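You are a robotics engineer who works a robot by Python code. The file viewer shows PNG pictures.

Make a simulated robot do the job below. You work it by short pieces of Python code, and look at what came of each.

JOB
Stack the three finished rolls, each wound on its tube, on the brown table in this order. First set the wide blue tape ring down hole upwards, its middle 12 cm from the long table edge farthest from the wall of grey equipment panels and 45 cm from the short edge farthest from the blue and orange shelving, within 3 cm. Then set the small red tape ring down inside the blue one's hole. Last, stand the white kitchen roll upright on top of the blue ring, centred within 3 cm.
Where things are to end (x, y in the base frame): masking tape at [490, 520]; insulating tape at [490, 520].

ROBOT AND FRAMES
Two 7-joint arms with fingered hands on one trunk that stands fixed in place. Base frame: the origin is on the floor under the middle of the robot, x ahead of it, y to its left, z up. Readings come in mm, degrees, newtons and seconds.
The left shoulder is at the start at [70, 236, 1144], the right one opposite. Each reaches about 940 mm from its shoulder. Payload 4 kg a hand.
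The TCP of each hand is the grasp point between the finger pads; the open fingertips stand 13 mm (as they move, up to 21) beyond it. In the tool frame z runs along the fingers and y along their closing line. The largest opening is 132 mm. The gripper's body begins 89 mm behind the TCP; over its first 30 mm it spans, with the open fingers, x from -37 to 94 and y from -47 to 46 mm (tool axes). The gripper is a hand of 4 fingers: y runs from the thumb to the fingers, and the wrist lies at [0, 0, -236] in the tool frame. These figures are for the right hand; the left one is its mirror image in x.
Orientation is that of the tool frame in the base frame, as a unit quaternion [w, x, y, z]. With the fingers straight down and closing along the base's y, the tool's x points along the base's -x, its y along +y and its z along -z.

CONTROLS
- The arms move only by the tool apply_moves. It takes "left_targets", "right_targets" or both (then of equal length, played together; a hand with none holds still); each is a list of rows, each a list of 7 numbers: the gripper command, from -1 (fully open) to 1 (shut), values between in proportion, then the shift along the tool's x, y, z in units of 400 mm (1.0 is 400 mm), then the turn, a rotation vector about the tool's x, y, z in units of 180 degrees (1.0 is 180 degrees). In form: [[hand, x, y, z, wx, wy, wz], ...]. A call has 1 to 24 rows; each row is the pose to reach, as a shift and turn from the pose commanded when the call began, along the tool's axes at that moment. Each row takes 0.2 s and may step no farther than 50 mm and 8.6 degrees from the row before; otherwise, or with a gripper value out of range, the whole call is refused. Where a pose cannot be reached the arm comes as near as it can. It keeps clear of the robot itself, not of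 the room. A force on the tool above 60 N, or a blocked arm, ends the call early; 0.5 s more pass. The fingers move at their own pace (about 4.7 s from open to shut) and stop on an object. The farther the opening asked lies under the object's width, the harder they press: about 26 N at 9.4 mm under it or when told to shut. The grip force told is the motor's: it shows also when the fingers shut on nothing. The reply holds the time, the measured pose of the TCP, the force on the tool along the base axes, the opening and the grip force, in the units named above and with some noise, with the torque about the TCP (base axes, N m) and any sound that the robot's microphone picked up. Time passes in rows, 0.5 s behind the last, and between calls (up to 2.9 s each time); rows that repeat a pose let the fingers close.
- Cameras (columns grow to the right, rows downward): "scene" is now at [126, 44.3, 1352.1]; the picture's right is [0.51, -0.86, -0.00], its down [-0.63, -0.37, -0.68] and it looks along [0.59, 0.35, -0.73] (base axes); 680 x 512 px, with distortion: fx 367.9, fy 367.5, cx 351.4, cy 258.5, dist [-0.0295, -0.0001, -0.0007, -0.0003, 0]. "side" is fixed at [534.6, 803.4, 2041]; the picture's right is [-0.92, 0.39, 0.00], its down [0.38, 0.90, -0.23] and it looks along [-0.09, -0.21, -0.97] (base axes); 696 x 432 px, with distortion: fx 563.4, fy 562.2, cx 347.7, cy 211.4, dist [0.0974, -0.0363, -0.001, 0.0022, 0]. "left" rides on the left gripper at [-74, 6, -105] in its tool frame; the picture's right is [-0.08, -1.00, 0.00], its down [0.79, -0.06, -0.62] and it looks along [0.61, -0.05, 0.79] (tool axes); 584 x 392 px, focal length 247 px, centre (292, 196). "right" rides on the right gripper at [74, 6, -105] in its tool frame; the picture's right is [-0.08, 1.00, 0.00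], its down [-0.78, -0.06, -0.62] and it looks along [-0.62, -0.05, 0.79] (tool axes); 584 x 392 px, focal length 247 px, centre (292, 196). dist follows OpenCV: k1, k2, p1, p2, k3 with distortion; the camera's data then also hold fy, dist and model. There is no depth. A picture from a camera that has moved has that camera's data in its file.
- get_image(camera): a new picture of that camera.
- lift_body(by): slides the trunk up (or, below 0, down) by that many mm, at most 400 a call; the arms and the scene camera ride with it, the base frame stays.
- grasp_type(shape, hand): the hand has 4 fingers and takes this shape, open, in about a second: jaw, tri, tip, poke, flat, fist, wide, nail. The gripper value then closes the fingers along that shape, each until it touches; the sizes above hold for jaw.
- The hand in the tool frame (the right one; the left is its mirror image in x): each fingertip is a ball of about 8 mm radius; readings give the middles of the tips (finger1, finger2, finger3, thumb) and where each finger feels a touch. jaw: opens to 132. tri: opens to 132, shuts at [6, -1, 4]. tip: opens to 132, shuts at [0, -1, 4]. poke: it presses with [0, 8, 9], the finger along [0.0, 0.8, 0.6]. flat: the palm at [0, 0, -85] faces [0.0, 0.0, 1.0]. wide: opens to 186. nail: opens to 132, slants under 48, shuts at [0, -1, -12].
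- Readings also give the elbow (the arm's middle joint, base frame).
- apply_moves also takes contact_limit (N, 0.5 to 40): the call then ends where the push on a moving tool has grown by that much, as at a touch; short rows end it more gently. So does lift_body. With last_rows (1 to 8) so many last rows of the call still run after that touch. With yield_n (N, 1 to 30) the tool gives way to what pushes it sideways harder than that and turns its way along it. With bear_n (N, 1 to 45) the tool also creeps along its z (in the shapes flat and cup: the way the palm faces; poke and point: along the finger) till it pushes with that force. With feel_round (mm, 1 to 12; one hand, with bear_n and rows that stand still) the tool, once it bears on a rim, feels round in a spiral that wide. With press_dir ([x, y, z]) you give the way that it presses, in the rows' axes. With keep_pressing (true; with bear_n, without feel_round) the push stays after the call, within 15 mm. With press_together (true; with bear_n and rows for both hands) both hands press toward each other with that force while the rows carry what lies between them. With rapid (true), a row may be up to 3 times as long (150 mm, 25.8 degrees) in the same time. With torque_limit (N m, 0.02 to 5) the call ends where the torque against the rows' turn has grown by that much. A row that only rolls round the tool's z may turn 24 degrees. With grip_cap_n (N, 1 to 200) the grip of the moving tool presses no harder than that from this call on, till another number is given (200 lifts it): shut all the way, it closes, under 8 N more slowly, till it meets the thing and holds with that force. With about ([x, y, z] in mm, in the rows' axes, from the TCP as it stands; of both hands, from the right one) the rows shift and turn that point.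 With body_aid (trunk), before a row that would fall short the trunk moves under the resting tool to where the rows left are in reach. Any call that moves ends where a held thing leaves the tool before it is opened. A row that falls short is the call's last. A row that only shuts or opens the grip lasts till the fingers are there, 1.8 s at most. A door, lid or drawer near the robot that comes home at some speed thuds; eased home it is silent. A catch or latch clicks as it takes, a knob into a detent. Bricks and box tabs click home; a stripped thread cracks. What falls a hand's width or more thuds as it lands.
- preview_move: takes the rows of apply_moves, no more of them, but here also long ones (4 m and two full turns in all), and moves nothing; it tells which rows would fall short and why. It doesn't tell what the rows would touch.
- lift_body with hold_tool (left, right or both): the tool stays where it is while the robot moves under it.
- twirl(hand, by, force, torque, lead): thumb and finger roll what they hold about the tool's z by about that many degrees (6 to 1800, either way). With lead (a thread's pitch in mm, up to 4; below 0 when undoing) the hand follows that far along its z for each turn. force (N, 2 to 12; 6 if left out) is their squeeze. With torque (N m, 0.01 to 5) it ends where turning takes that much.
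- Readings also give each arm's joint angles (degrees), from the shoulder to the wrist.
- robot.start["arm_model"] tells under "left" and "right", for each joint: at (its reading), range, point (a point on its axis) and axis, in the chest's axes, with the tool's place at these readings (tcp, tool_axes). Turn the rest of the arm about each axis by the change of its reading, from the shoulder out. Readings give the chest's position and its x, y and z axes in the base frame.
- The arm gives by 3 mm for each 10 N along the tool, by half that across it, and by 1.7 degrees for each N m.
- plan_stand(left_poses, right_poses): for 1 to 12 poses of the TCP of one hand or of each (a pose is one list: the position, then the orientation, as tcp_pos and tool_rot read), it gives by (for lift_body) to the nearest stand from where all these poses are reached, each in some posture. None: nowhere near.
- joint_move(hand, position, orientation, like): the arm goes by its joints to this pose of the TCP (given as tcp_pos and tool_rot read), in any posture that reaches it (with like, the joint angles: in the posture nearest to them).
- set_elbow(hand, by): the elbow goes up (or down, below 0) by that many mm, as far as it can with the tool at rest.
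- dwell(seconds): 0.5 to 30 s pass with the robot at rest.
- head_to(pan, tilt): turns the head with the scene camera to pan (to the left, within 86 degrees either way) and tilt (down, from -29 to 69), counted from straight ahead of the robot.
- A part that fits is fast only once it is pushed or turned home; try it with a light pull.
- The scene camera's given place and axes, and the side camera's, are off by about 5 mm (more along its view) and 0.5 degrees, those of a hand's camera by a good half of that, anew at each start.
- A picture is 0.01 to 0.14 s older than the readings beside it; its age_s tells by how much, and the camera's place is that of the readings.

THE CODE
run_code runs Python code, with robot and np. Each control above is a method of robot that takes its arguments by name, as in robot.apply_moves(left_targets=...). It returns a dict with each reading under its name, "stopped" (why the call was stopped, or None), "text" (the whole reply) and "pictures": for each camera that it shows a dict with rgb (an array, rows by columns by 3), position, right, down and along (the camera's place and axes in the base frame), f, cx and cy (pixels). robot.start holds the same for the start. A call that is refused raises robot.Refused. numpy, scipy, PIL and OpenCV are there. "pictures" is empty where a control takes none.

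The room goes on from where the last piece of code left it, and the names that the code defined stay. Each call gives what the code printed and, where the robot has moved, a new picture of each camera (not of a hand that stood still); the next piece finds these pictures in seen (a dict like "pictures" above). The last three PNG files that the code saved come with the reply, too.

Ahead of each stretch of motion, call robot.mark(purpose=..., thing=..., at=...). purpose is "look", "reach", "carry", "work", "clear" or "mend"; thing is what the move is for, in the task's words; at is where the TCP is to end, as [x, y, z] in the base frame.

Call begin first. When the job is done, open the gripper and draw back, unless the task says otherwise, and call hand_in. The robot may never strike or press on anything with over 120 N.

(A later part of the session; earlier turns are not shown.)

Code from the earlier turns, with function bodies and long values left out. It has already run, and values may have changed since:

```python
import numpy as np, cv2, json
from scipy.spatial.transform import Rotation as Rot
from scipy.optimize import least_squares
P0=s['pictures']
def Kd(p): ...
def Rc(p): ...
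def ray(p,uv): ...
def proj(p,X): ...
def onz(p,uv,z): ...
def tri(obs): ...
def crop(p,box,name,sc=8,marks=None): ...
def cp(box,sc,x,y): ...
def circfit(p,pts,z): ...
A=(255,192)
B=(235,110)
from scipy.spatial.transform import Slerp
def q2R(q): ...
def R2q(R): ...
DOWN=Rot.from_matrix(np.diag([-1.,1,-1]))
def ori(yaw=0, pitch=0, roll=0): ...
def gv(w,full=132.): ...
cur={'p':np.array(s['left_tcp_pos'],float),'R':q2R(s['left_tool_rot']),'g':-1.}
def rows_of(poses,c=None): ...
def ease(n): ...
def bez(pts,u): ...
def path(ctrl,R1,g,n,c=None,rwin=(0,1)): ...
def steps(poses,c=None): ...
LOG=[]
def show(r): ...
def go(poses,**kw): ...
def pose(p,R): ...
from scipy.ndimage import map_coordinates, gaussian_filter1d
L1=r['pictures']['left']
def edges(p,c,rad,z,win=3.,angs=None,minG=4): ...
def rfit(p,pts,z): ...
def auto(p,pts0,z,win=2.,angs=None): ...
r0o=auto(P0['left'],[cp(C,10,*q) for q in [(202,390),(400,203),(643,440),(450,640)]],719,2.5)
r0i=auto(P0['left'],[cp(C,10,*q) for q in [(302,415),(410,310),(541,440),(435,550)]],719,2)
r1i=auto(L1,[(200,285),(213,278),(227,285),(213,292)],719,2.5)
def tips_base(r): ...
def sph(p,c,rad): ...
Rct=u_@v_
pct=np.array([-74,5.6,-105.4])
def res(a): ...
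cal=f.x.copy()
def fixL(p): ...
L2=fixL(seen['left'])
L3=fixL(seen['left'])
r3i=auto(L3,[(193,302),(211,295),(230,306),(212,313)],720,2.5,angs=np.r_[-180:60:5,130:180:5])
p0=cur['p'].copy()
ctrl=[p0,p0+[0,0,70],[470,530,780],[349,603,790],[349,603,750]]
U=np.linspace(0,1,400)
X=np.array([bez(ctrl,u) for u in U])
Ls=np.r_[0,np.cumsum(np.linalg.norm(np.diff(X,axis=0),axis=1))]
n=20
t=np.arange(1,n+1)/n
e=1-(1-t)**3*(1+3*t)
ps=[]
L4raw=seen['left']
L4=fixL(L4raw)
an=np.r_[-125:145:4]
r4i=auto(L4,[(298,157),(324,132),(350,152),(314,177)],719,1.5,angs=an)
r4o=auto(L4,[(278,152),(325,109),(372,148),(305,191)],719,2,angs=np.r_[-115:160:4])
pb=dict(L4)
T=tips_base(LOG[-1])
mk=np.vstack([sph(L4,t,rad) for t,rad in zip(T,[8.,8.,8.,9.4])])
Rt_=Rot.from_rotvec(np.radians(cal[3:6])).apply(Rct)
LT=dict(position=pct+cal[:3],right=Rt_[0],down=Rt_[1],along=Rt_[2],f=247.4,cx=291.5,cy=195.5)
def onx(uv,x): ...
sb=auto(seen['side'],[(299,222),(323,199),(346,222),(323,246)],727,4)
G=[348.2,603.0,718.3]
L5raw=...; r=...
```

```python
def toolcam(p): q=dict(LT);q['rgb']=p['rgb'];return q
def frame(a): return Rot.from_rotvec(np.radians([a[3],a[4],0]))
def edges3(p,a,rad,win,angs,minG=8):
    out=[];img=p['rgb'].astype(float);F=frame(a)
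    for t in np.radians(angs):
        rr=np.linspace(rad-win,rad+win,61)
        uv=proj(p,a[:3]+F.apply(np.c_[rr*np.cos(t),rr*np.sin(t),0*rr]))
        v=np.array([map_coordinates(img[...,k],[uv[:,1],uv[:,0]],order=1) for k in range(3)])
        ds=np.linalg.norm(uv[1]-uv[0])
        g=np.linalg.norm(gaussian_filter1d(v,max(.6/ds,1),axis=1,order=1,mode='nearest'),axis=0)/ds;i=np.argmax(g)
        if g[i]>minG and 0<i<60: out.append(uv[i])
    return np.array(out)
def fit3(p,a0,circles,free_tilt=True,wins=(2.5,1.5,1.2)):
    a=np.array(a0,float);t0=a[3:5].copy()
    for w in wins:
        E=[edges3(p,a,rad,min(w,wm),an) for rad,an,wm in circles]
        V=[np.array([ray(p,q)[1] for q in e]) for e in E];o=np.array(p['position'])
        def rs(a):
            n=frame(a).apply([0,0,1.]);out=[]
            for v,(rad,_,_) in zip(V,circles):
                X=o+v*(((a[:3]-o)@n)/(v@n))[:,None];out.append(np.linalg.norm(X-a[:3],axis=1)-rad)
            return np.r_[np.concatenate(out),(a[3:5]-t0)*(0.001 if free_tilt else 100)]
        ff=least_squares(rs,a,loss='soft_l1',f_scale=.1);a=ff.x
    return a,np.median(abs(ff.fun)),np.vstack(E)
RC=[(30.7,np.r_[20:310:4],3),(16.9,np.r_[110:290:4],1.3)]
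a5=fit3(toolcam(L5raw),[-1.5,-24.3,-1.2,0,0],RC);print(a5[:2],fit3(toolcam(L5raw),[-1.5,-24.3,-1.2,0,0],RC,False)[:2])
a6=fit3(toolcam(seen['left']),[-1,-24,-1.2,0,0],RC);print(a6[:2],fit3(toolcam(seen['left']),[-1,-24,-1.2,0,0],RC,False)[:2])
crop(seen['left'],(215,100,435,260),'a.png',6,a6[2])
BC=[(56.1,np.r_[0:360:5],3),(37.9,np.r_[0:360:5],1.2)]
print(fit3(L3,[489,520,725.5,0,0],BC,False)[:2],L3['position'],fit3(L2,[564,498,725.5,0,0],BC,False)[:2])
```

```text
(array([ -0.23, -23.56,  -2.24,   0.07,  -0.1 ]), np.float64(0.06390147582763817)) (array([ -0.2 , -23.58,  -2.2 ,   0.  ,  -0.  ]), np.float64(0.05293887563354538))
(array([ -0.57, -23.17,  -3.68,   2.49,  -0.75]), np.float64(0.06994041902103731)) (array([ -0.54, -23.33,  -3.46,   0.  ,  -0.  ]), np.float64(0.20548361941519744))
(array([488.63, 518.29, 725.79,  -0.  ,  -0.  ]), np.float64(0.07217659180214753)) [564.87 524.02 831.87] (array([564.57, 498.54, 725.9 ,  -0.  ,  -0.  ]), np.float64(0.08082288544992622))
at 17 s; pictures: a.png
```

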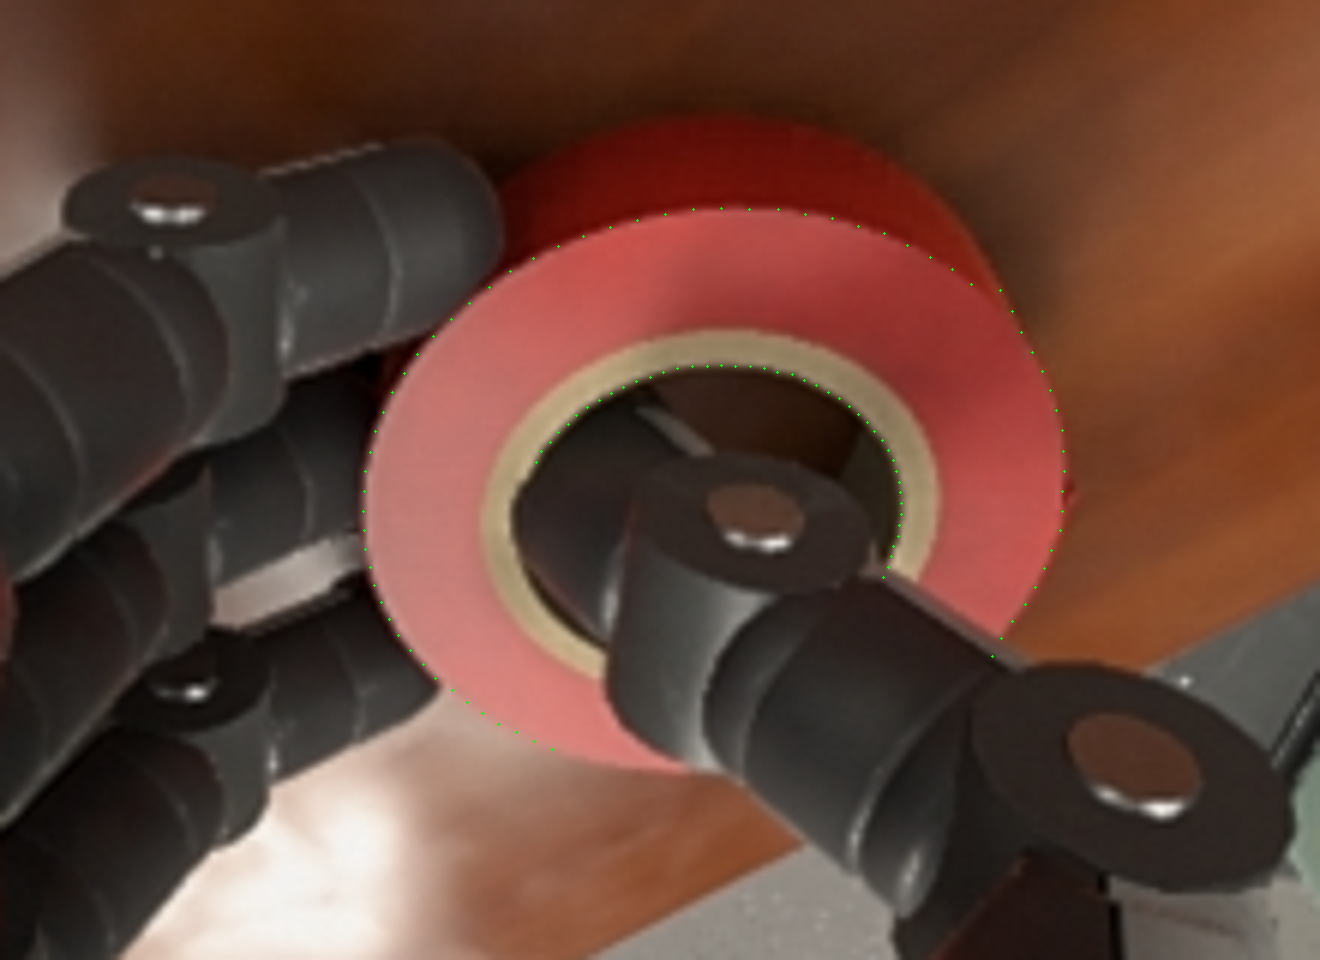

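```python
cur['p']=np.array([346.4,603.9,717.8])
def ringpts(a,R,p,h):
    t=np.radians(np.arange(0,360,5));return p+R.apply(a[:3]+frame(a).apply(np.c_[30.8*np.cos(t),30.8*np.sin(t),np.full(len(t),h)]))
RP=ori(0,0,24)
bot=ringpts(a6[0],RP,np.zeros(3),19.);low=bot[np.argmin(bot[:,2])]
TP=np.array([488.7-bot[:,0].mean(),492.1-low[1],700-low[2]]);print(TP)
H=TP+[0,0,36]
ps=path([cur['p']+[0,0,75],[440,555,800],H+[0,0,35],H],RP,1.0,13,rwin=(.15,.9));print(steps(ps))
print([round(float(ringpts(a6[0],R,p,19.)[:,2].min())) for p,R,g in ps])
pv=robot.preview_move(left_targets=rows_of(ps))['text'];print(pv)
if 'every row' in pv:
    robot.mark(purpose="carry",thing="small red tape ring",at=[float(v) for v in TP])
    r=go(ps)
```

```text
[487.88 536.45 735.03]
[25.   3.9]
[704, 713, 726, 742, 754, 761, 765, 765, 763, 757, 747, 739, 736]
every row is in reach
left fingertips at the last pose, as now bent (base frame): [[512.0, 542.0, 769.0], [489.0, 549.0, 770.0], [466.0, 543.0, 769.0], [489.0, 525.0, 762.0]]
t: 20.2
left_tcp_pos: [488.8, 534.6, 771.3]
left_tool_rot: [0.003, -0.001, 0.978, 0.209]
left_force: [0.3, 0.8, -0.7]
left_ft_torque: [0.02, -0.02, 0.0]
left_opening: 6.3
left_gripper_force: 8.6
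left_shape: jaw
left_fingertips: [[-23.7, 5.3, 4.5], [0.3, 12.4, 5.9], [22.6, 5.9, 4.3], [-0.2, -12.6, 3.0]]
left_touch: [[-19.8, 0.1, 3.7], [0.0, 5.9, 5.1], [19.7, 0.0, 3.9], [-0.4, -6.0, 2.1]]
left_joint angles: [94.9, -18.4, 112.3, 100.9, 44.8, 3.7, -82.4]
left_elbow: [407.9, 152.6, 1160.2]
left joints allow a turn about the tool's z of: [100.0, -270.0]
trunk travel left (down, up): [-623.0, 317.0]
chest position: [4.5, 1.5, 1143.6]
chest axes: [[1.0, 0.0, -0.0041], [0.0, 1.0, -0.0012], [0.0041, 0.0012, 1.0]]
head pan, tilt: [30.8, 46.6]
at 20 s; pictures: scene, left, side
```

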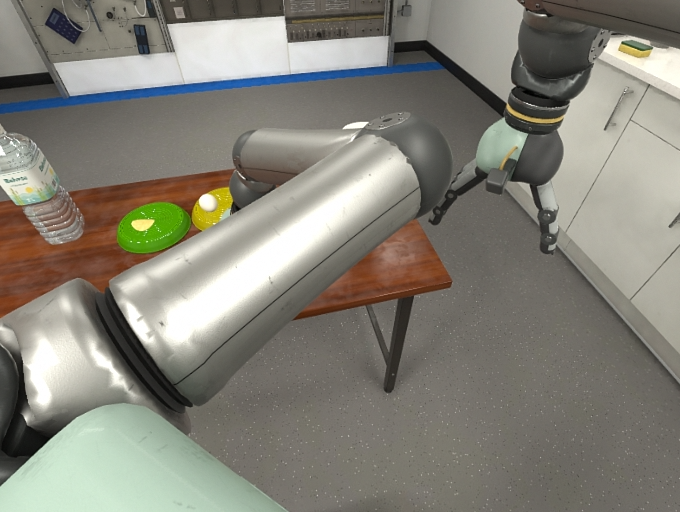

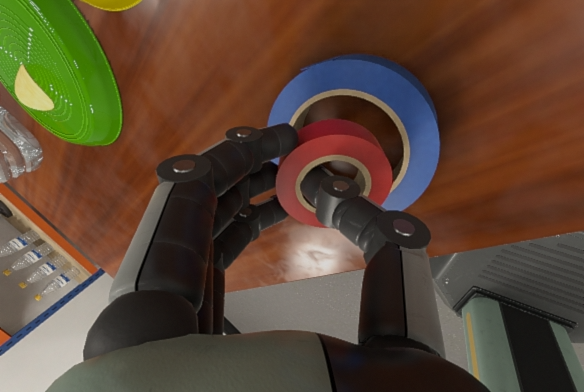

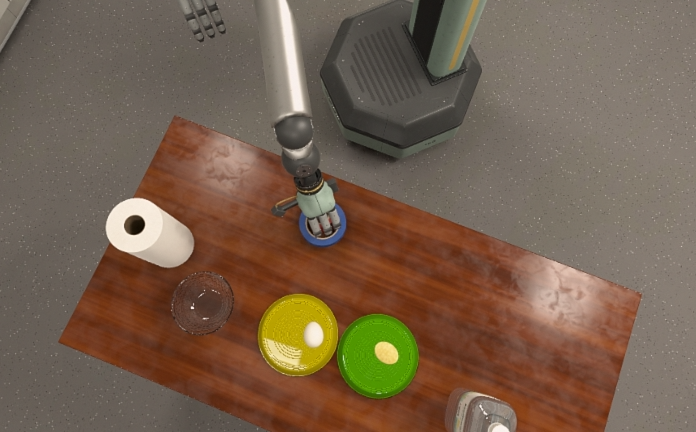

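```python
def basecam(p,r):
    R=q2R(r['left_tool_rot']);q=dict(LT);q['rgb']=p['rgb']
    q.update(position=np.array(r['left_tcp_pos'])+R.apply(LT['position']),right=R.apply(LT['right']),down=R.apply(LT['down']),along=R.apply(LT['along']));return q
r=LOG[-1];L7=basecam(seen['left'],r)
b7=fit3(L7,[488.7,519.5,725.7,0,0],[(56.1,np.r_[-125:60:4],3),(37.9,np.r_[-115:55:4],1.2)],False,wins=(3,2,1.2));print(b7[:2])
a7=fit3(toolcam(seen['left']),a6[0],[(30.7,np.r_[20:310:4],1.5),(16.9,np.r_[110:290:4],1.3)]);print(a7[:2])
Rm=q2R(r['left_tool_rot']);pm=np.array(r['left_tcp_pos'])
for h in [0,19]:
    X=ringpts(a7[0],Rm,pm,h);print(h,X.min(0)-b7[0][:3],X.max(0)-b7[0][:3],np.linalg.norm(X[:,:2]-b7[0][:2],axis=1).max())
print(tips_base(r)-b7[0][:3])
crop(L7,(240,40,460,240),'a.png',5,np.r_[b7[2],a7[2]])
```

```text
(array([488.91, 517.97, 725.04,   0.  ,  -0.  ]), np.float64(0.042010927065462056))
(array([ -0.71, -23.25,  -3.49,   1.12,  -1.05]), np.float64(0.06461336757130454))
0 [-30.14 -34.36  27.89] [31.44 22.34 52.  ] 34.6438419192337
19 [-29.69 -26.93  10.4 ] [31.9  29.77 34.51] 32.00814021447746
[[ 23.59  23.33  44.46]
 [ -0.42  30.36  45.94]
 [-22.71  23.76  44.6 ]
 [  0.14   6.36  38.37]]
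at 20 s; pictures: a.png
```

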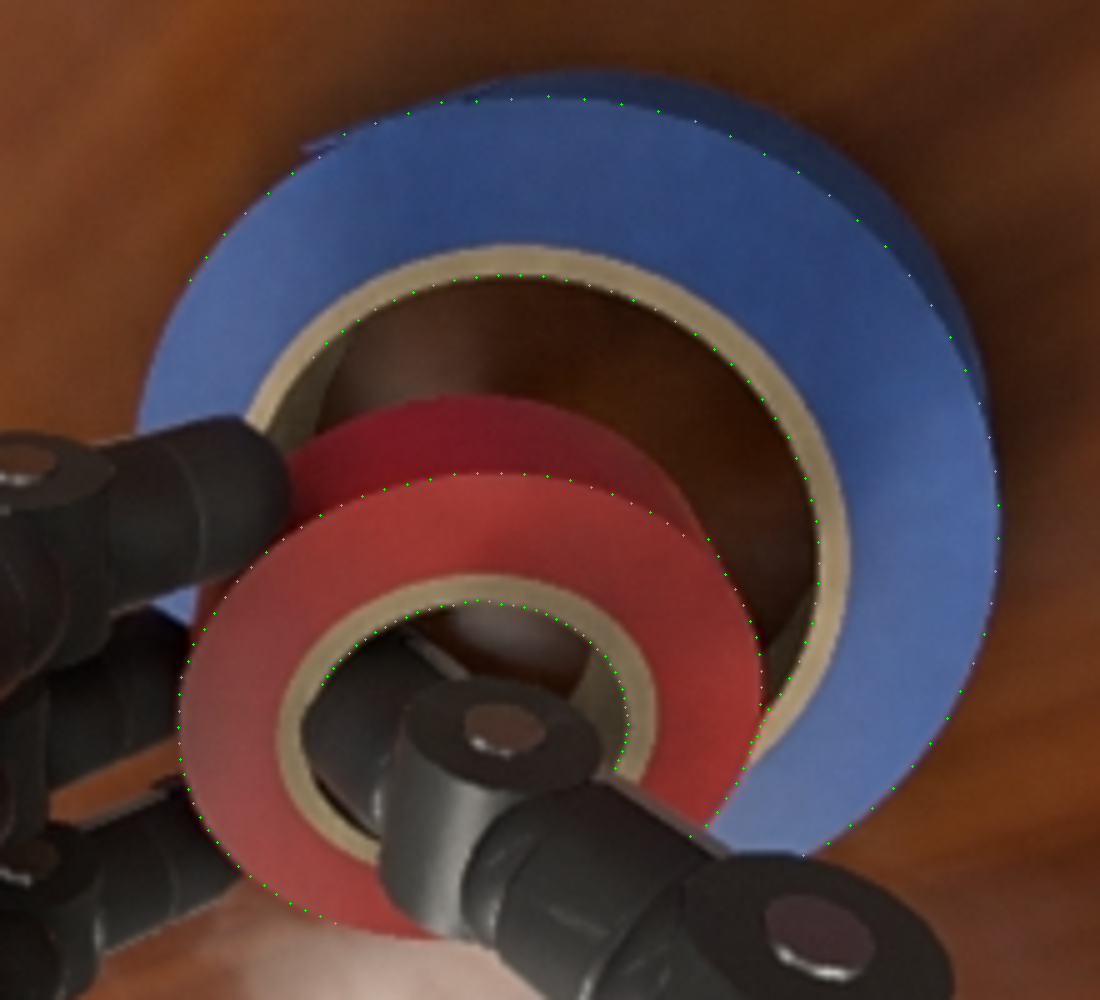

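```python
cur['p']=pm.copy()
TP=pm+[-0.8,0.2,-36.3]
ps=[(pm+(TP-pm)*k,RP,1.0) for k in [.15,.35,.55,.72,.85,.94,.98,1]]
r=go(ps,contact_limit=2.5)
```

```text
t: 22.4
left_tcp_pos: [489.9, 534.6, 734.4]
left_tool_rot: [0.003, -0.001, 0.978, 0.209]
left_force: [-0.2, 0.8, 1.2]
left_ft_torque: [0.01, 0.02, -0.01]
left_opening: 4.7
left_gripper_force: 7.9
left_shape: jaw
left_fingertips: [[-23.7, 5.3, 4.5], [0.3, 12.4, 5.9], [23.0, 4.4, 4.5], [-0.2, -12.6, 3.0]]
left_touch: [[-19.8, 0.2, 4.0], [-0.5, 5.9, 5.4], [20.7, 0.1, 5.3], [0.0, -5.8, 4.0]]
left_joint angles: [91.0, -17.6, 113.9, 98.2, 42.7, 1.5, -79.6]
left_elbow: [410.4, 158.9, 1138.5]
left joints allow a turn about the tool's z of: [100.0, -270.0]
trunk travel left (down, up): [-623.0, 317.0]
chest position: [4.4, 1.5, 1143.7]
chest axes: [[1.0, 0.0, -0.004], [0.0, 1.0, -0.0011], [0.004, 0.0011, 1.0]]
head pan, tilt: [30.8, 46.6]
at 22 s; pictures: scene, left, side
```

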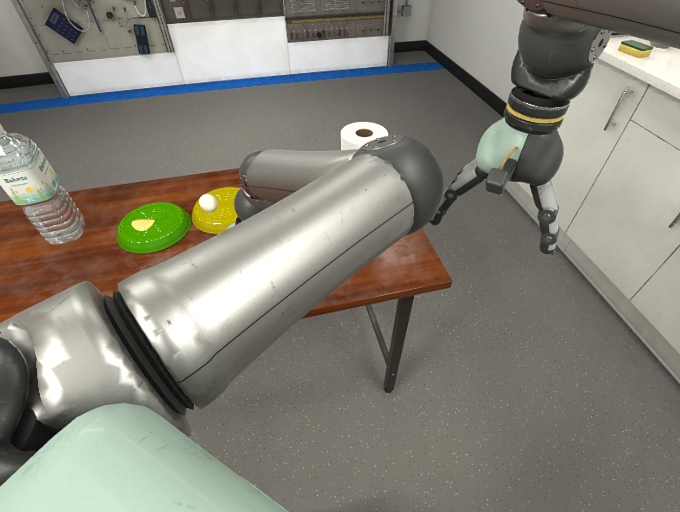

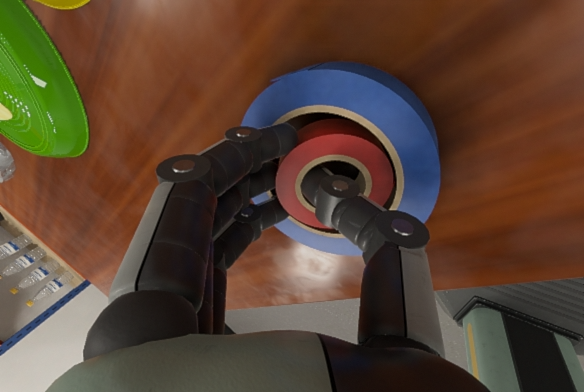

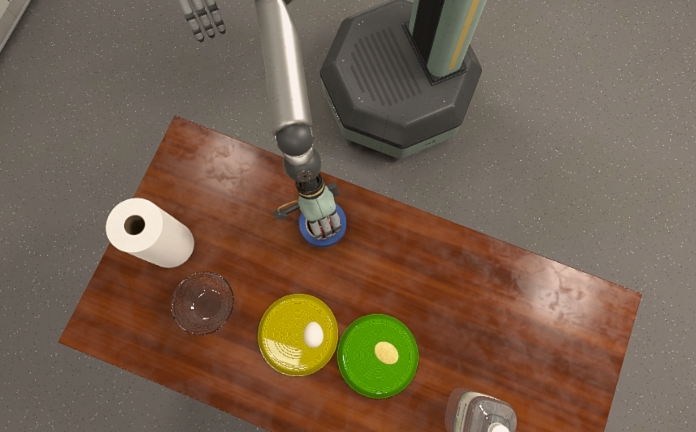

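```python
robot.mark(purpose="clear",thing="small red tape ring",at=[float(v) for v in cur['p']])
r=go([(cur['p'],RP,gv(22))])
p=robot.get_image(camera='left')['pictures']['left']
crop(p,(220,50,460,270),'a.png',4)
```

```text
t: 24.0
left_tcp_pos: [489.6, 534.6, 734.1]
left_tool_rot: [0.003, -0.001, 0.978, 0.209]
left_force: [0.0, 0.2, -0.1]
left_mean force: [0.09, 0.31, 0.09]
left_ft_torque: [0.03, 0.0, 0.0]
left_opening: 22.1
left_gripper_force: 0.1
left_shape: jaw
left_fingertips: [[-23.4, 19.3, 4.8], [0.1, 18.6, 5.8], [23.3, 18.8, 5.0], [0.0, -20.9, 4.2]]
left_joint angles: [91.0, -17.6, 113.9, 98.2, 42.6, 1.5, -79.6]
left_elbow: [410.4, 158.9, 1138.5]
left joints allow a turn about the tool's z of: [100.0, -270.0]
trunk travel left (down, up): [-623.0, 317.0]
chest position: [4.5, 1.5, 1143.6]
chest axes: [[1.0, 0.0, -0.0041], [0.0, 1.0, -0.0012], [0.0041, 0.0012, 1.0]]
head pan, tilt: [30.8, 46.6]
at 24 s; pictures: scene, left, side, a.png
```

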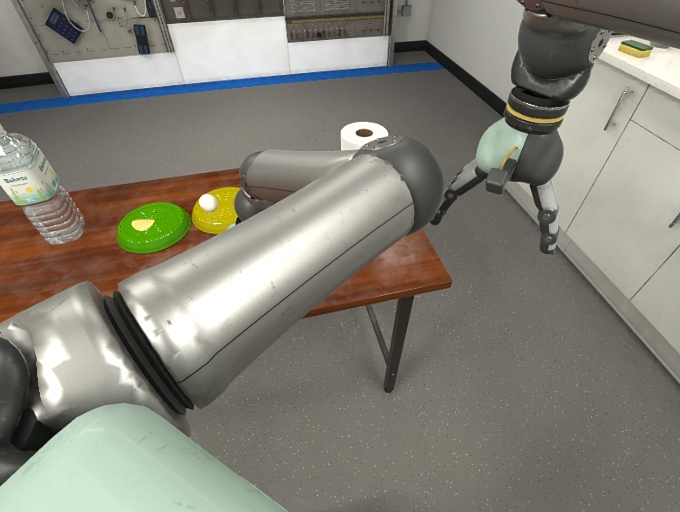

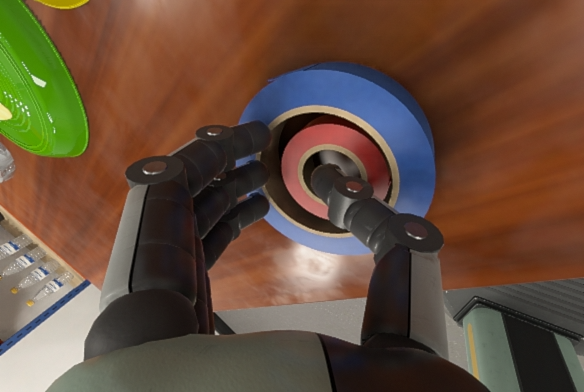

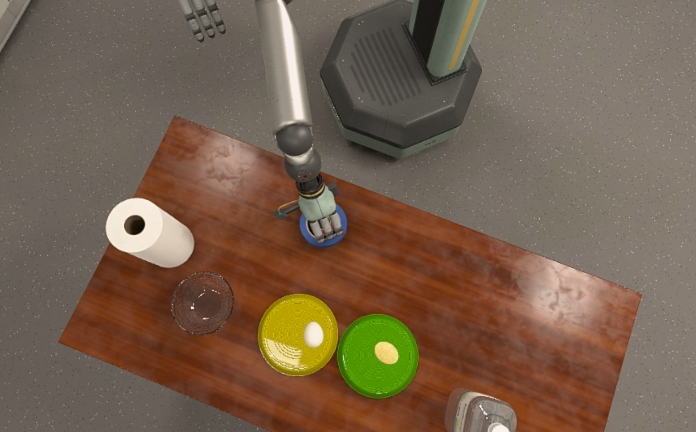

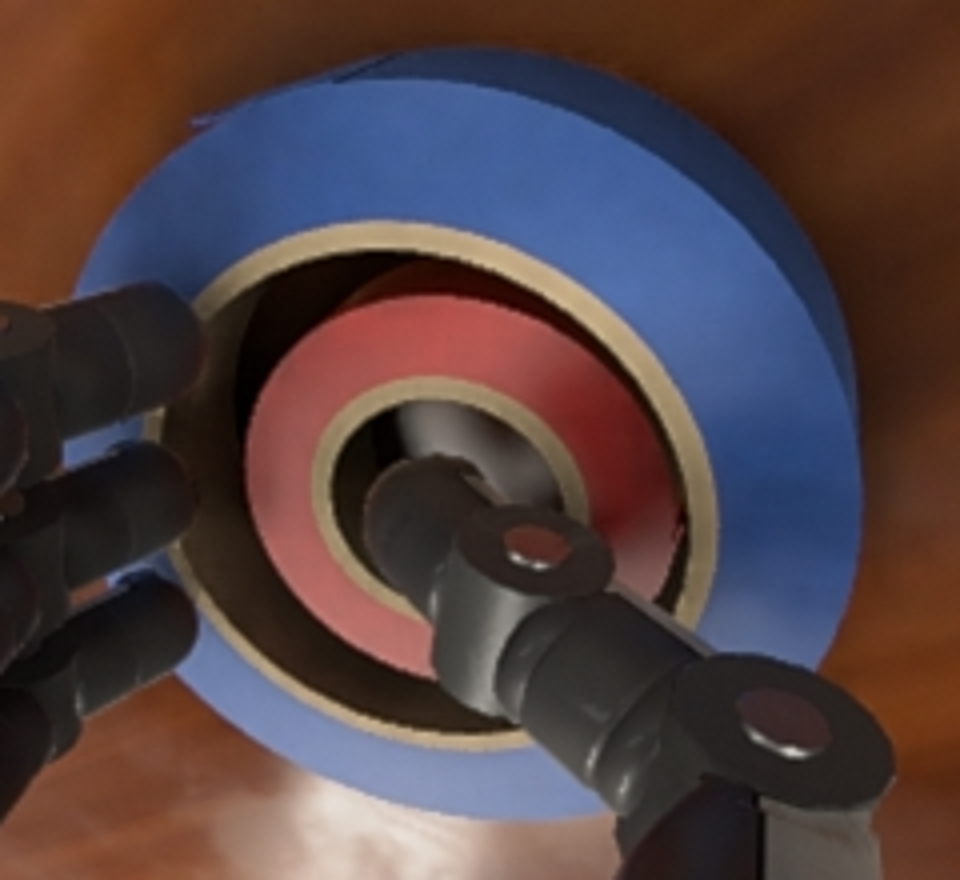

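```python
r=LOG[-1];L8=basecam(seen['left'],r)
b8=fit3(L8,[488.7,519.5,725.3,0,0],[(56.1,np.r_[-85:50:4,150:235:4],3),(37.9,np.r_[-100:40:4,150:215:4],1.2)],True,wins=(3,2,1.2));print(b8[:2])
a8=fit3(L8,[491,522,719,0,0],[(30.7,np.r_[-80:160:4],2.5),(16.9,np.r_[-70:130:4],1.3)],True,wins=(3,2,2,1.2));print(a8[:2])
crop(L8,(220,50,460,270),'a.png',4,np.r_[b8[2],a8[2]])
def adj(p,a):
    R=Rot.from_rotvec(np.radians(a[3:6])).apply(Rc(p));q=dict(p);q.update(position=p['position']+a[:3],right=R[0],down=R[1],along=R[2]);return q
def cen(p,pts,z,win=3,angs=None):
    a,_,_=auto(p,pts,z,win,angs);return proj(p,[a[0],a[1],z])[0]
kn=[('side',[564.5,498,725.5],cen(P0['side'],[cp(A,8,*q) for q in [(88,280),(280,90),(468,280),(280,465)]],727)),
    ('side',[347.3,580,719.3],cen(P0['side'],[cp(A,8,*q) for q in [(1000,245),(1057,190),(1114,245),(1057,302)]],719)),
    ('side',[488.7,519,725.5],proj(P0['side'],[*sb[0][:2],727])[0]),
    ('scene',[564.5,498,725.5],proj(P0['scene'],[550.4,504.4,731])[0])]
rt_side=cen(P0['side'],[cp((0,0),2,*q) for q in [(248,450),(269,430),(290,450),(269,470)]],931)
un={'roll':[('side',rt_side),('scene',proj(P0['scene'],[827.2,427.9,931])[0]),('right',(549,294))],
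    'corner':[('side',(174.5,115)),('scene',(452,281)),('right',(321,153))]}
def rs(a):
    cam={k:adj(P0[k],a[6*i:6*i+6]) for i,k in enumerate(['side','scene','right'])};o=[]
    for k,X,uv in kn:o+=list((proj(cam[k],X)[0]-uv)/.5)
    for X,n in [(a[18:21],'roll'),([a[21],a[22],700],'corner')]:
        for k,uv in un[n]:o+=list((proj(cam[k],X)[0]-uv)/.8)
    return np.r_[o,a[:18]/np.array([6,6,6,.5,.5,.5]*2+[3,3,3,.3,.3,.3])]
ff=least_squares(rs,np.r_[np.zeros(18),835,422,931,714,114]);print(ff.x,np.round(ff.fun[:20],1),np.sqrt(np.diag(np.linalg.inv(ff.jac.T@ff.jac)))[18:])
BA=ff.x.copy();SD=adj(P0['side'],BA[:6]);SC=adj(P0['scene'],BA[6:12])
print(circfit(SC,[cp(B,6,*q) for q in [(643,605),(690,655),(765,672),(840,655),(884,605)]],700),circfit(SD,[cp((0,0),2,*q) for q in [(212,452),(270,396),(326,450),(268,505)]],BA[20]))
cs=[onz(SD,cp((0,0),2,*q),700) for q in [(350,231),(1283,588),(118,684)]]
e1=cs[1]-cs[0];e2=cs[2]-cs[0];print(np.linalg.norm(e1),np.linalg.norm(e2));e1/=np.linalg.norm(e1);e2/=np.linalg.norm(e2)
print('blue from edges',(b8[0][:3]-cs[0])@e1,(b8[0][:3]-cs[0])@e2,'bowl',onz(SD,cp((0,0),2,405,605),760))
```

```text
(array([489.41, 520.72, 723.95,   0.22,  -0.36]), np.float64(0.05711670120594903))
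(array([496.8 , 515.56, 728.22,   6.67, -11.35]), np.float64(0.22757767146244845))
[  3.4   -0.56  -1.03   0.12  -0.37  -0.55   1.79  -5.31   1.68  -0.27
  -0.34  -0.45   1.82   1.32  -0.49  -0.14  -0.18   0.24 841.68 418.57
 931.98 719.07 110.36] [ 0.2  0.6 -0.2 -0.3 -0.3  0.   0.1  0.2 -0.3 -0.1  0.2 -0.5  0.2 -0.6
  0.9 -0.4 -0.1  0.1  0.   1. ] [2.26 2.1  2.25 2.24 1.97]
(array([844.94, 421.06,  56.86]), array([-0. , -0. ,  0.2, -0.3,  0.1])) (array([840.94, 418.91,  55.58]), array([-0.,  0., -0.,  0.]))
1196.068735381383 596.5255917610483
blue from edges 454.5475352792317 124.48269520138298 bowl [807.21 588.16 760.  ]
at 24 s; pictures: a.png
```

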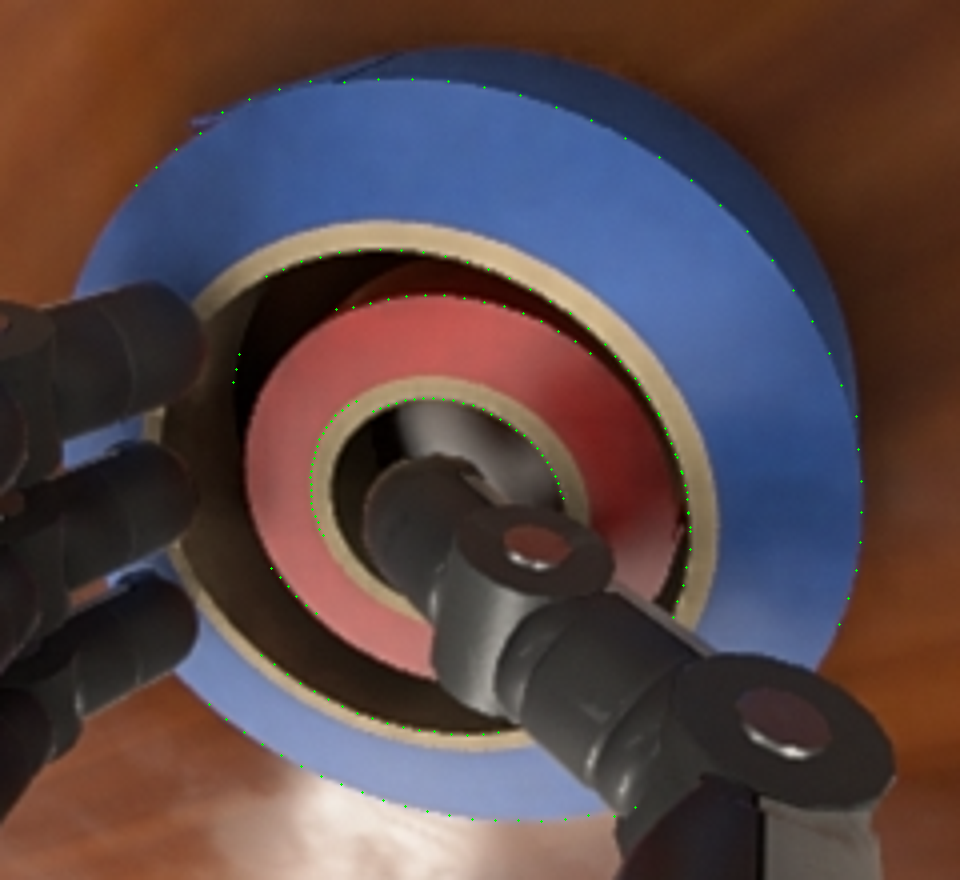

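```python
i8,_=circfit(L8,[cp((220,50),4,*q) for q in [(247,460),(430,295),(680,540),(400,668),(590,352)]],718);print(i8)
a8=fit3(L8,[i8[0],i8[1],718,0,0],[(30.7,np.r_[-80:160:4],1.2),(16.9,np.r_[-70:130:4],1.)],True,wins=(1.2,1.2));print(a8[:2])
K=np.array([842.5,419.5,860.]);BL=np.array([489.4,520.7,885.3])
for pit in [70,65,60,55]:
  for y1,y2 in [(5,5),(5,-10),(0,0),(-10,-10),(-15,-15)]:
    R1=ori(y1,pit);R2=ori(y2,pit);z1=R1.apply([0,0,1]);z2=R2.apply([0,0,1])
    rr=robot.preview_move(left_targets=rows_of([(cur['p']+[0,0,50],RP,gv(22)),(K-110*z1,R1,-1),(K-4*z1,R1,-1),(K+[-10,0,55],R1,-1),(BL+[0,0,30],R2,-1),(BL-4*z2,R2,-1),(BL-115*z2,R2,-1)]))
    print(pit,y1,y2,rr['text'].split('\n')[0][:150])
```

```text
[489.82 515.74  31.19]
(array([491.35, 515.44, 720.71,  -0.11,  -0.45]), np.float64(0.05273320603269305))
70 5 5 left hand would fall short: row 7 (row 7: joint 6 at its end (1 is at the shoulder); short by 68.0 mm and 0.0 degrees; another posture of the arm reac
70 5 -10 left hand would fall short: row 7 (row 7: joint 5, 7 at its end (1 is at the shoulder); short by 75.0 mm and 1.0 degrees; another posture of the arm r
70 0 0 left hand would fall short: row 7 (row 7: joint 6 at its end (1 is at the shoulder); short by 95.0 mm and 0.0 degrees; another posture of the arm reac
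70 -10 -10 left hand would fall short: row 7 (row 7: joint 5, 7 at its end (1 is at the shoulder); short by 75.0 mm and 1.0 degrees; another posture of the arm r
70 -15 -15 left hand would fall short: row 7 (row 7: joint 5, 7 at its end (1 is at the shoulder); short by 36.0 mm and 1.0 degrees; another posture of the arm r
65 5 5 left hand would fall short: row 7 (row 7: joint 5, 7 at its end (1 is at the shoulder); short by 62.0 mm and 0.0 degrees; another posture of the arm r
65 5 -10 every row is in reach
65 0 0 left hand would fall short: row 7 (row 7: joint 5, 7 at its end (1 is at the shoulder); short by 50.0 mm and 1.0 degrees; another posture of the arm r
65 -10 -10 every row is in reach
65 -15 -15 every row is in reach
60 5 5 every row is in reach
60 5 -10 every row is in reach
60 0 0 every row is in reach
60 -10 -10 every row is in reach
60 -15 -15 every row is in reach
55 5 5 every row is in reach
55 5 -10 every row is in reach
55 0 0 every row is in reach
55 -10 -10 every row is in reach
55 -15 -15 every row is in reach
at 24 s; pictures: scene, side
```

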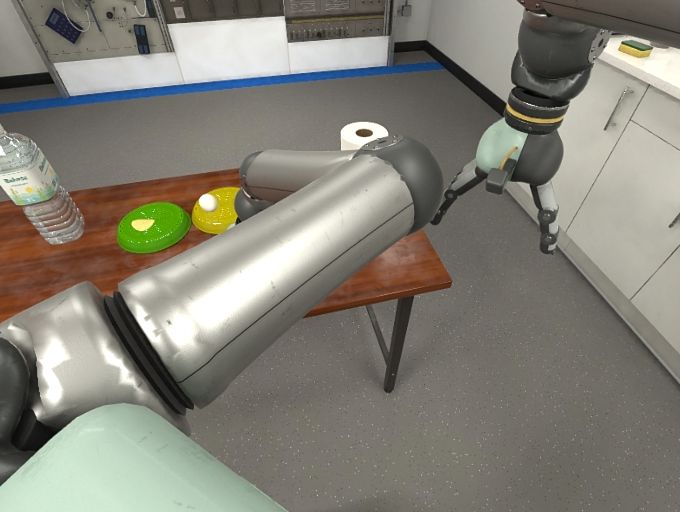

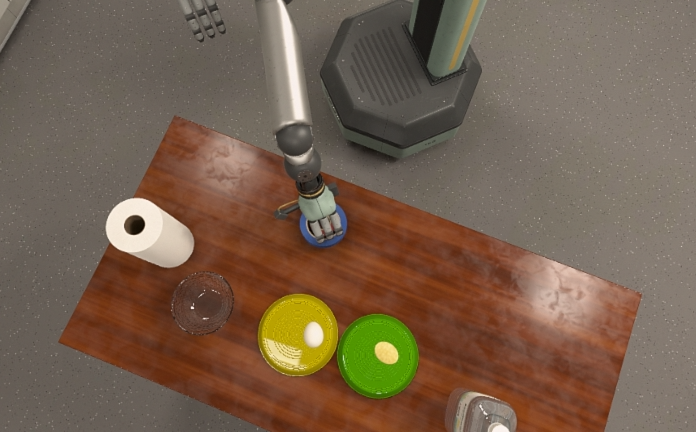

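```python
cur['p']=np.array([489.6,534.6,734.3])
R1=ori(0,60);z1=R1.apply([0,0,1]);PG=K-110*z1
p0=cur['p'].copy()
ctrl=[p0,p0+[0,0,90],p0+[0,0,190],PG-110*z1,PG]
X=np.array([bez(ctrl,u) for u in U]);Ls=np.r_[0,np.cumsum(np.linalg.norm(np.diff(X,axis=0),axis=1))]
n=21;t=np.arange(1,n+1)/n;e=0.6*(1-(1-t)**3*(1+3*t))+0.4*ease(n)
sl=Slerp([0,1],Rot.concatenate([cur['R'],R1]));ps=[]
for k in e:
    p=bez(ctrl,np.interp(k*Ls[-1],Ls,U)); ps.append((p,sl(np.clip((k-.06)/.92,0,1)),-1. if p[2]>755 else gv(22)))
print(steps(ps),[np.round(p[0]).tolist() for p in ps])
pv=robot.preview_move(left_targets=rows_of(ps))['text'];print(pv)
if 'every row' in pv:
    robot.mark(purpose="reach",thing="white kitchen roll",at=[float(v) for v in K-4*z1])
    r=go(ps)
```

```text
[32.2  5.4] [[490.0, 535.0, 738.0], [490.0, 535.0, 750.0], [490.0, 534.0, 767.0], [492.0, 533.0, 790.0], [496.0, 530.0, 816.0], [505.0, 524.0, 843.0], [519.0, 515.0, 869.0], [539.0, 503.0, 892.0], [562.0, 489.0, 909.0], [587.0, 475.0, 922.0], [613.0, 462.0, 931.0], [638.0, 450.0, 935.0], [662.0, 440.0, 936.0], [683.0, 432.0, 935.0], [702.0, 427.0, 932.0], [717.0, 423.0, 928.0], [729.0, 421.0, 924.0], [738.0, 420.0, 920.0], [743.0, 420.0, 917.0], [746.0, 420.0, 916.0], [747.0, 420.0, 915.0]]
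every row is in reach
left fingertips at the last pose, as now bent (base frame): [[762.0, 439.0, 933.0], [751.0, 439.0, 912.0], [739.0, 439.0, 893.0], [749.0, 399.0, 913.0]]
t: 28.6
left_tcp_pos: [745.2, 419.7, 915.3]
left_tool_rot: [0.499, 0.002, 0.867, 0.001]
left_force: [-0.5, -1.6, 0.1]
left_ft_torque: [0.01, 0.01, -0.02]
left_opening: 132.1
left_gripper_force: 0.1
left_shape: jaw
left_fingertips: [[-23.5, 73.8, 6.5], [-0.1, 74.2, 5.3], [23.1, 73.8, 4.3], [-0.4, -76.5, 3.9]]
left_joint angles: [109.3, -12.8, 124.6, 94.2, 47.1, -42.5, -77.6]
left_elbow: [401.6, 185.4, 1239.7]
left joints allow a turn about the tool's z of: [120.0, -260.0]
trunk travel left (down, up): [-623.0, 317.0]
chest position: [4.6, 1.5, 1143.3]
chest axes: [[1.0, 0.0, -0.0042], [0.0, 1.0, -0.0011], [0.0042, 0.0011, 1.0]]
head pan, tilt: [30.8, 46.6]
at 29 s; pictures: scene, left, side
```

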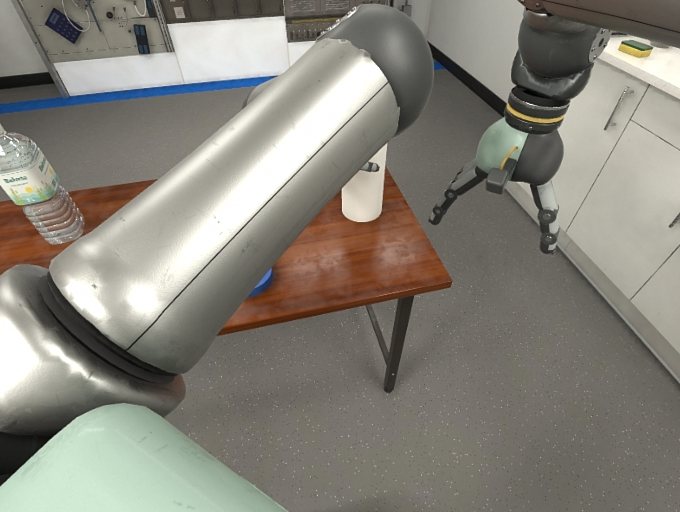

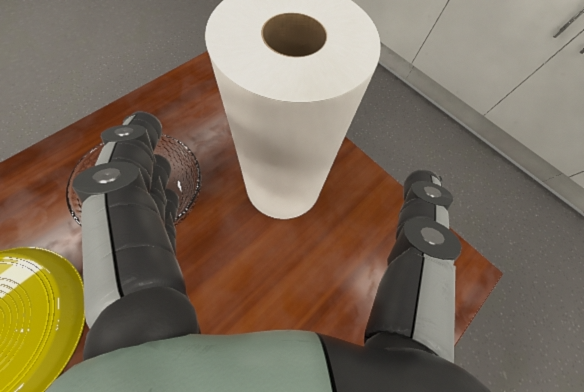

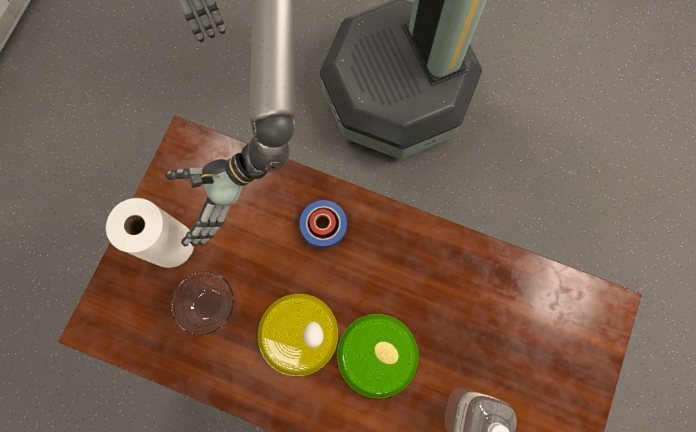

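```python
r=LOG[-1];L9=basecam(seen['left'],r)
kt=auto(L9,[(206,35),(235,85),(295,101),(350,88),(380,42)],931,2.5,angs=np.r_[60:300:4])
kh=auto(L9,[(261,33),(294,13),(326,36),(294,57)],931,2)
kb=auto(L9,[(250,203),(265,215),(283,219),(300,216),(315,204)],700,4,angs=np.r_[115:245:4])
print(kb[:2])
for z in [926,928,930,932,934]: print(z,rfit(L9,kt[2],z),rfit(L9,kh[2],z)[0])
S2=adj(seen['side'],BA[:6]);print(auto(S2,[(300,223),(323,200),(347,223),(323,246)],725.5,4)[0])
```

```text
(array([843.79, 421.02,  55.72]), np.float64(0.12743249239630927))
926 (array([848.43, 420.8 ,  57.25]), np.float64(0.17172123315595655)) [848.01 420.86  21.08]
928 (array([845.56, 420.85,  56.22]), np.float64(0.16855927008764837)) [845.14 420.92  20.7 ]
930 (array([842.69, 420.91,  55.19]), np.float64(0.16523855771738027)) [842.28 420.97  20.32]
932 (array([839.82, 420.96,  54.16]), np.float64(0.16191895037759352)) [839.42 421.03  19.95]
934 (array([836.94, 421.02,  53.13]), np.float64(0.15860042833198307)) [836.55 421.09  19.57]
[487.41 521.11  56.4 ]
at 29 s; pictures: none, as the robot has not moved
```

```python
cur['p']=np.array(r['left_tcp_pos'],float)
G=np.array([843.7,421.5,860])-4.5*z1
r=go(path([G],R1,-1,6))
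if r['stopped'] is None and np.linalg.norm(r['left_force'])<2.5 and not r.get('left_touch'):
    L10=basecam(robot.get_image(camera='left')['pictures']['left'],r)
    r=go([(cur['p'],R1,gv(94))],grip_cap_n=14)
```

```text
t: 30.2
left_tcp_pos: [840.9, 422.2, 862.5]
left_tool_rot: [0.499, 0.003, 0.867, 0.0]
left_force: [-0.7, -0.4, 0.3]
left_ft_torque: [0.04, 0.0, 0.0]
left_opening: 132.1
left_gripper_force: 0.0
left_shape: jaw
left_fingertips: [[-23.5, 73.8, 6.5], [-0.1, 74.2, 5.3], [23.1, 73.8, 4.3], [-0.4, -76.5, 3.9]]
left_joint angles: [98.6, -6.4, 127.8, 67.6, 31.7, -33.1, -61.7]
left_elbow: [417.3, 222.5, 1176.9]
left joints allow a turn about the tool's z of: [360.0, -250.0]
trunk travel left (down, up): [-623.0, 317.0]
chest position: [5.6, 1.5, 1144.2]
chest axes: [[1.0, 0.0, -0.0045], [0.0, 1.0, -0.0013], [0.0045, 0.0013, 1.0]]
head pan, tilt: [30.8, 46.6]
t: 31.7
left_tcp_pos: [840.5, 422.0, 863.0]
left_tool_rot: [0.499, 0.002, 0.867, 0.0]
left_force: [-0.2, -0.1, 0.1]
left_mean force: [-0.44, -0.1, 0.25]
left_ft_torque: [-0.03, 0.01, 0.0]
left_opening: 101.4
left_gripper_force: 14.0
left_shape: jaw
left_fingertips: [[-22.6, 55.8, 6.2], [0.3, 56.5, 5.0], [22.7, 56.4, 5.4], [0.1, -60.4, 5.8]]
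left_touch: [[-21.9, 51.9, 1.7], [-0.5, 51.4, 5.4], [22.3, 50.3, 5.8], [0.6, -54.0, -4.3]]
left_joint angles: [98.7, -6.4, 127.8, 67.7, 31.8, -33.2, -61.7]
left_elbow: [414.3, 224.6, 1178.1]
left joints allow a turn about the tool's z of: [360.0, -250.0]
trunk travel left (down, up): [-623.0, 317.0]
chest position: [5.4, 1.3, 1144.2]
chest axes: [[1.0, 0.0, -0.0043], [0.0, 1.0, -0.0012], [0.0043, 0.0012, 1.0]]
head pan, tilt: [30.8, 46.6]
at 32 s; pictures: scene, left, side
```

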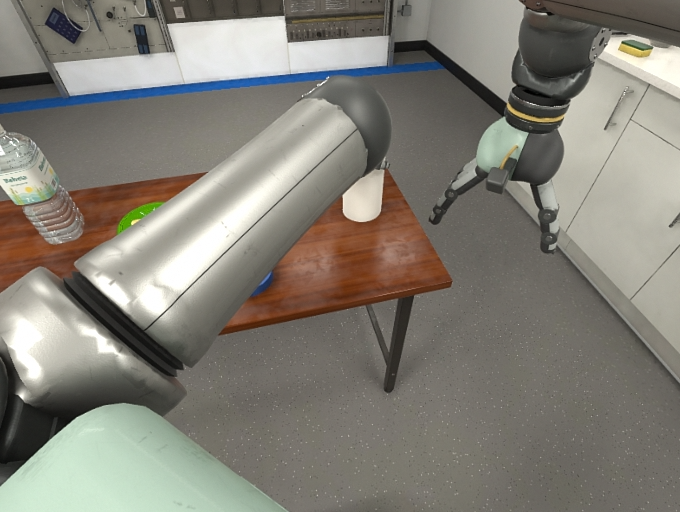

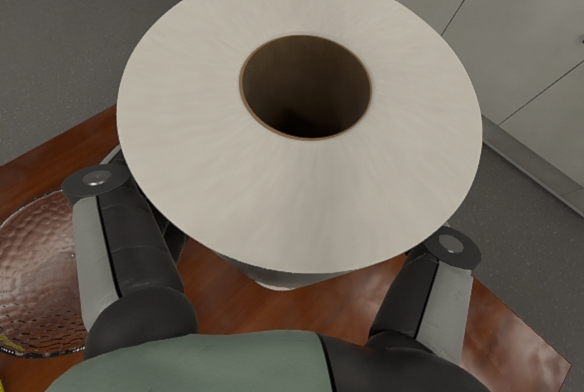

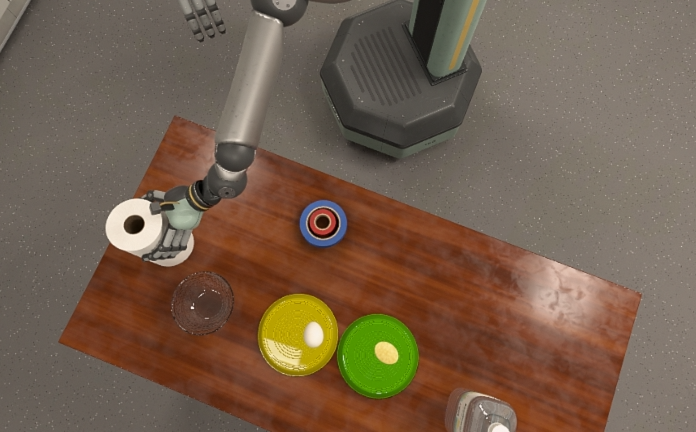

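```python
r=LOG[-1];L11=basecam(seen['left'],r)
KC=[(55.6,np.r_[50:310:4],2.5)]
i0,_=circfit(L11,[(117,115),(482,125),(305,273),(160,205),(440,225),(170,13)],929);print(i0)
k11=fit3(L11,[i0[0],i0[1],929,0,0],KC,False);print(k11[:2], fit3(L10,[843.7,421,929,0,0],KC,False)[:2])
cur['p']=np.array([840.7,422.1,862.8])
R2=ori(-10,60);z2=R2.apply([0,0,1])
TP=np.array([485.3,523,887.8]);H=TP+[0,0,16]
p0=cur['p']
ps=path([p0+[0,0,100],[700,405,950],H+[0,0,70],H],R2,cur['g'],18,rwin=(.1,.9));print(steps(ps),[np.round(p[0]).tolist() for p in ps])
pv=robot.preview_move(left_targets=rows_of(ps+[(TP,R2,cur['g']),(TP-115*z2,R2,-1)]))['text'];print(pv)
if 'every row' in pv:
    robot.mark(purpose="carry",thing="white kitchen roll",at=[float(v) for v in TP])
    r=go(ps)
```

```text
[841.92 420.3   52.78]
(array([844.69, 420.29, 926.48,   0.  ,  -0.  ]), np.float64(0.27606392903111043)) (array([843.49, 421.47, 928.85,   0.  ,   0.  ]), np.float64(0.11947634699236431))
[37.6  1.1] [[841.0, 422.0, 866.0], [840.0, 422.0, 876.0], [835.0, 422.0, 891.0], [823.0, 422.0, 909.0], [802.0, 423.0, 925.0], [773.0, 426.0, 936.0], [740.0, 432.0, 944.0], [705.0, 440.0, 949.0], [669.0, 449.0, 951.0], [633.0, 461.0, 952.0], [599.0, 473.0, 951.0], [567.0, 485.0, 948.0], [539.0, 497.0, 944.0], [516.0, 508.0, 937.0], [498.0, 516.0, 928.0], [488.0, 521.0, 916.0], [485.0, 523.0, 907.0], [485.0, 523.0, 904.0]]
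every row is in reach
left fingertips at the last pose, as now bent (base frame): [[413.0, 592.0, 961.0], [401.0, 596.0, 942.0], [390.0, 597.0, 922.0], [381.0, 480.0, 941.0]]
t: 35.8
left_tcp_pos: [485.1, 522.2, 902.3]
left_tool_rot: [0.5, 0.077, 0.862, -0.043]
left_force: [0.6, -1.1, 3.2]
left_ft_torque: [-0.09, 0.02, 0.01]
left_opening: 92.4
left_gripper_force: 0.5
left_shape: jaw
left_fingertips: [[-23.2, 54.3, 5.5], [0.4, 52.4, 4.9], [22.5, 51.9, 5.1], [-0.5, -64.0, 2.7]]
left_touch: [[-22.7, 47.7, 5.3], [0.5, 47.1, 5.0], -, [1.1, -56.3, 0.7]]
left_joint angles: [140.3, 39.6, 123.9, 117.3, 71.8, -11.2, -161.7]
left_elbow: [245.4, 476.6, 1325.2]
left joints allow a turn about the tool's z of: [10.0, -340.0]
trunk travel left (down, up): [-623.0, 317.0]
chest position: [4.0, 1.7, 1144.0]
chest axes: [[1.0, 0.0, -0.003], [0.0, 1.0, -0.0019], [0.003, 0.0019, 1.0]]
head pan, tilt: [30.8, 46.6]
at 36 s; pictures: scene, left, side
```

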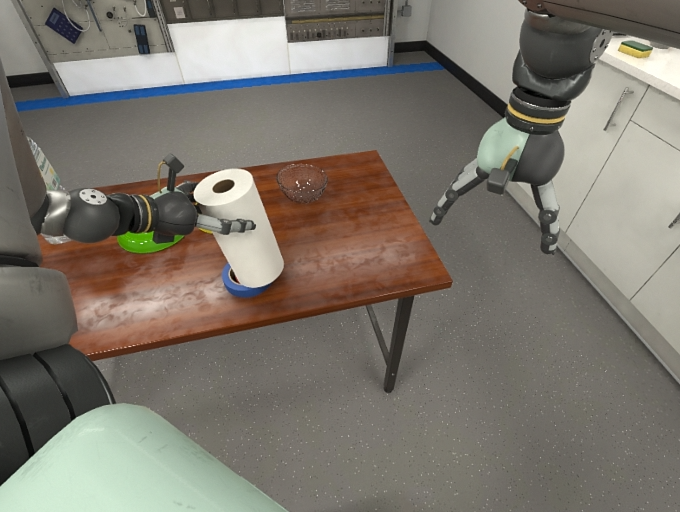

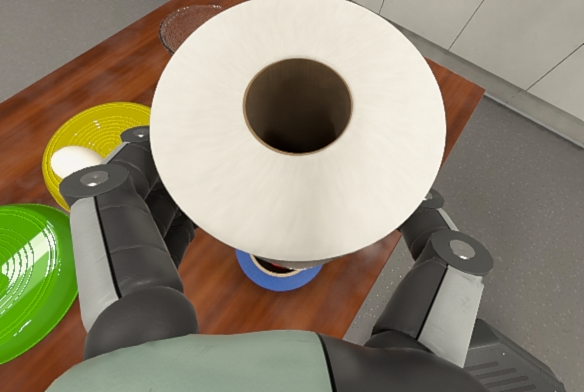

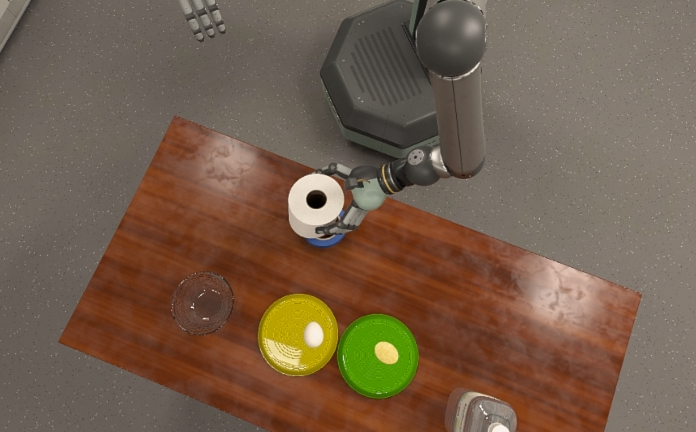

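```python
r=LOG[-1];L12=basecam(seen['left'],r);S12=adj(seen['side'],BA[:6]);C12=adj(seen['scene'],BA[6:12])
crop(C12,(130,145,310,310),'a.png',6);crop(S12,(275,155,395,260),'b.png',9);crop(L12,(40,0,520,340),'c.png',3)
```

```text
at 36 s; pictures: a.png, b.png, c.png
```

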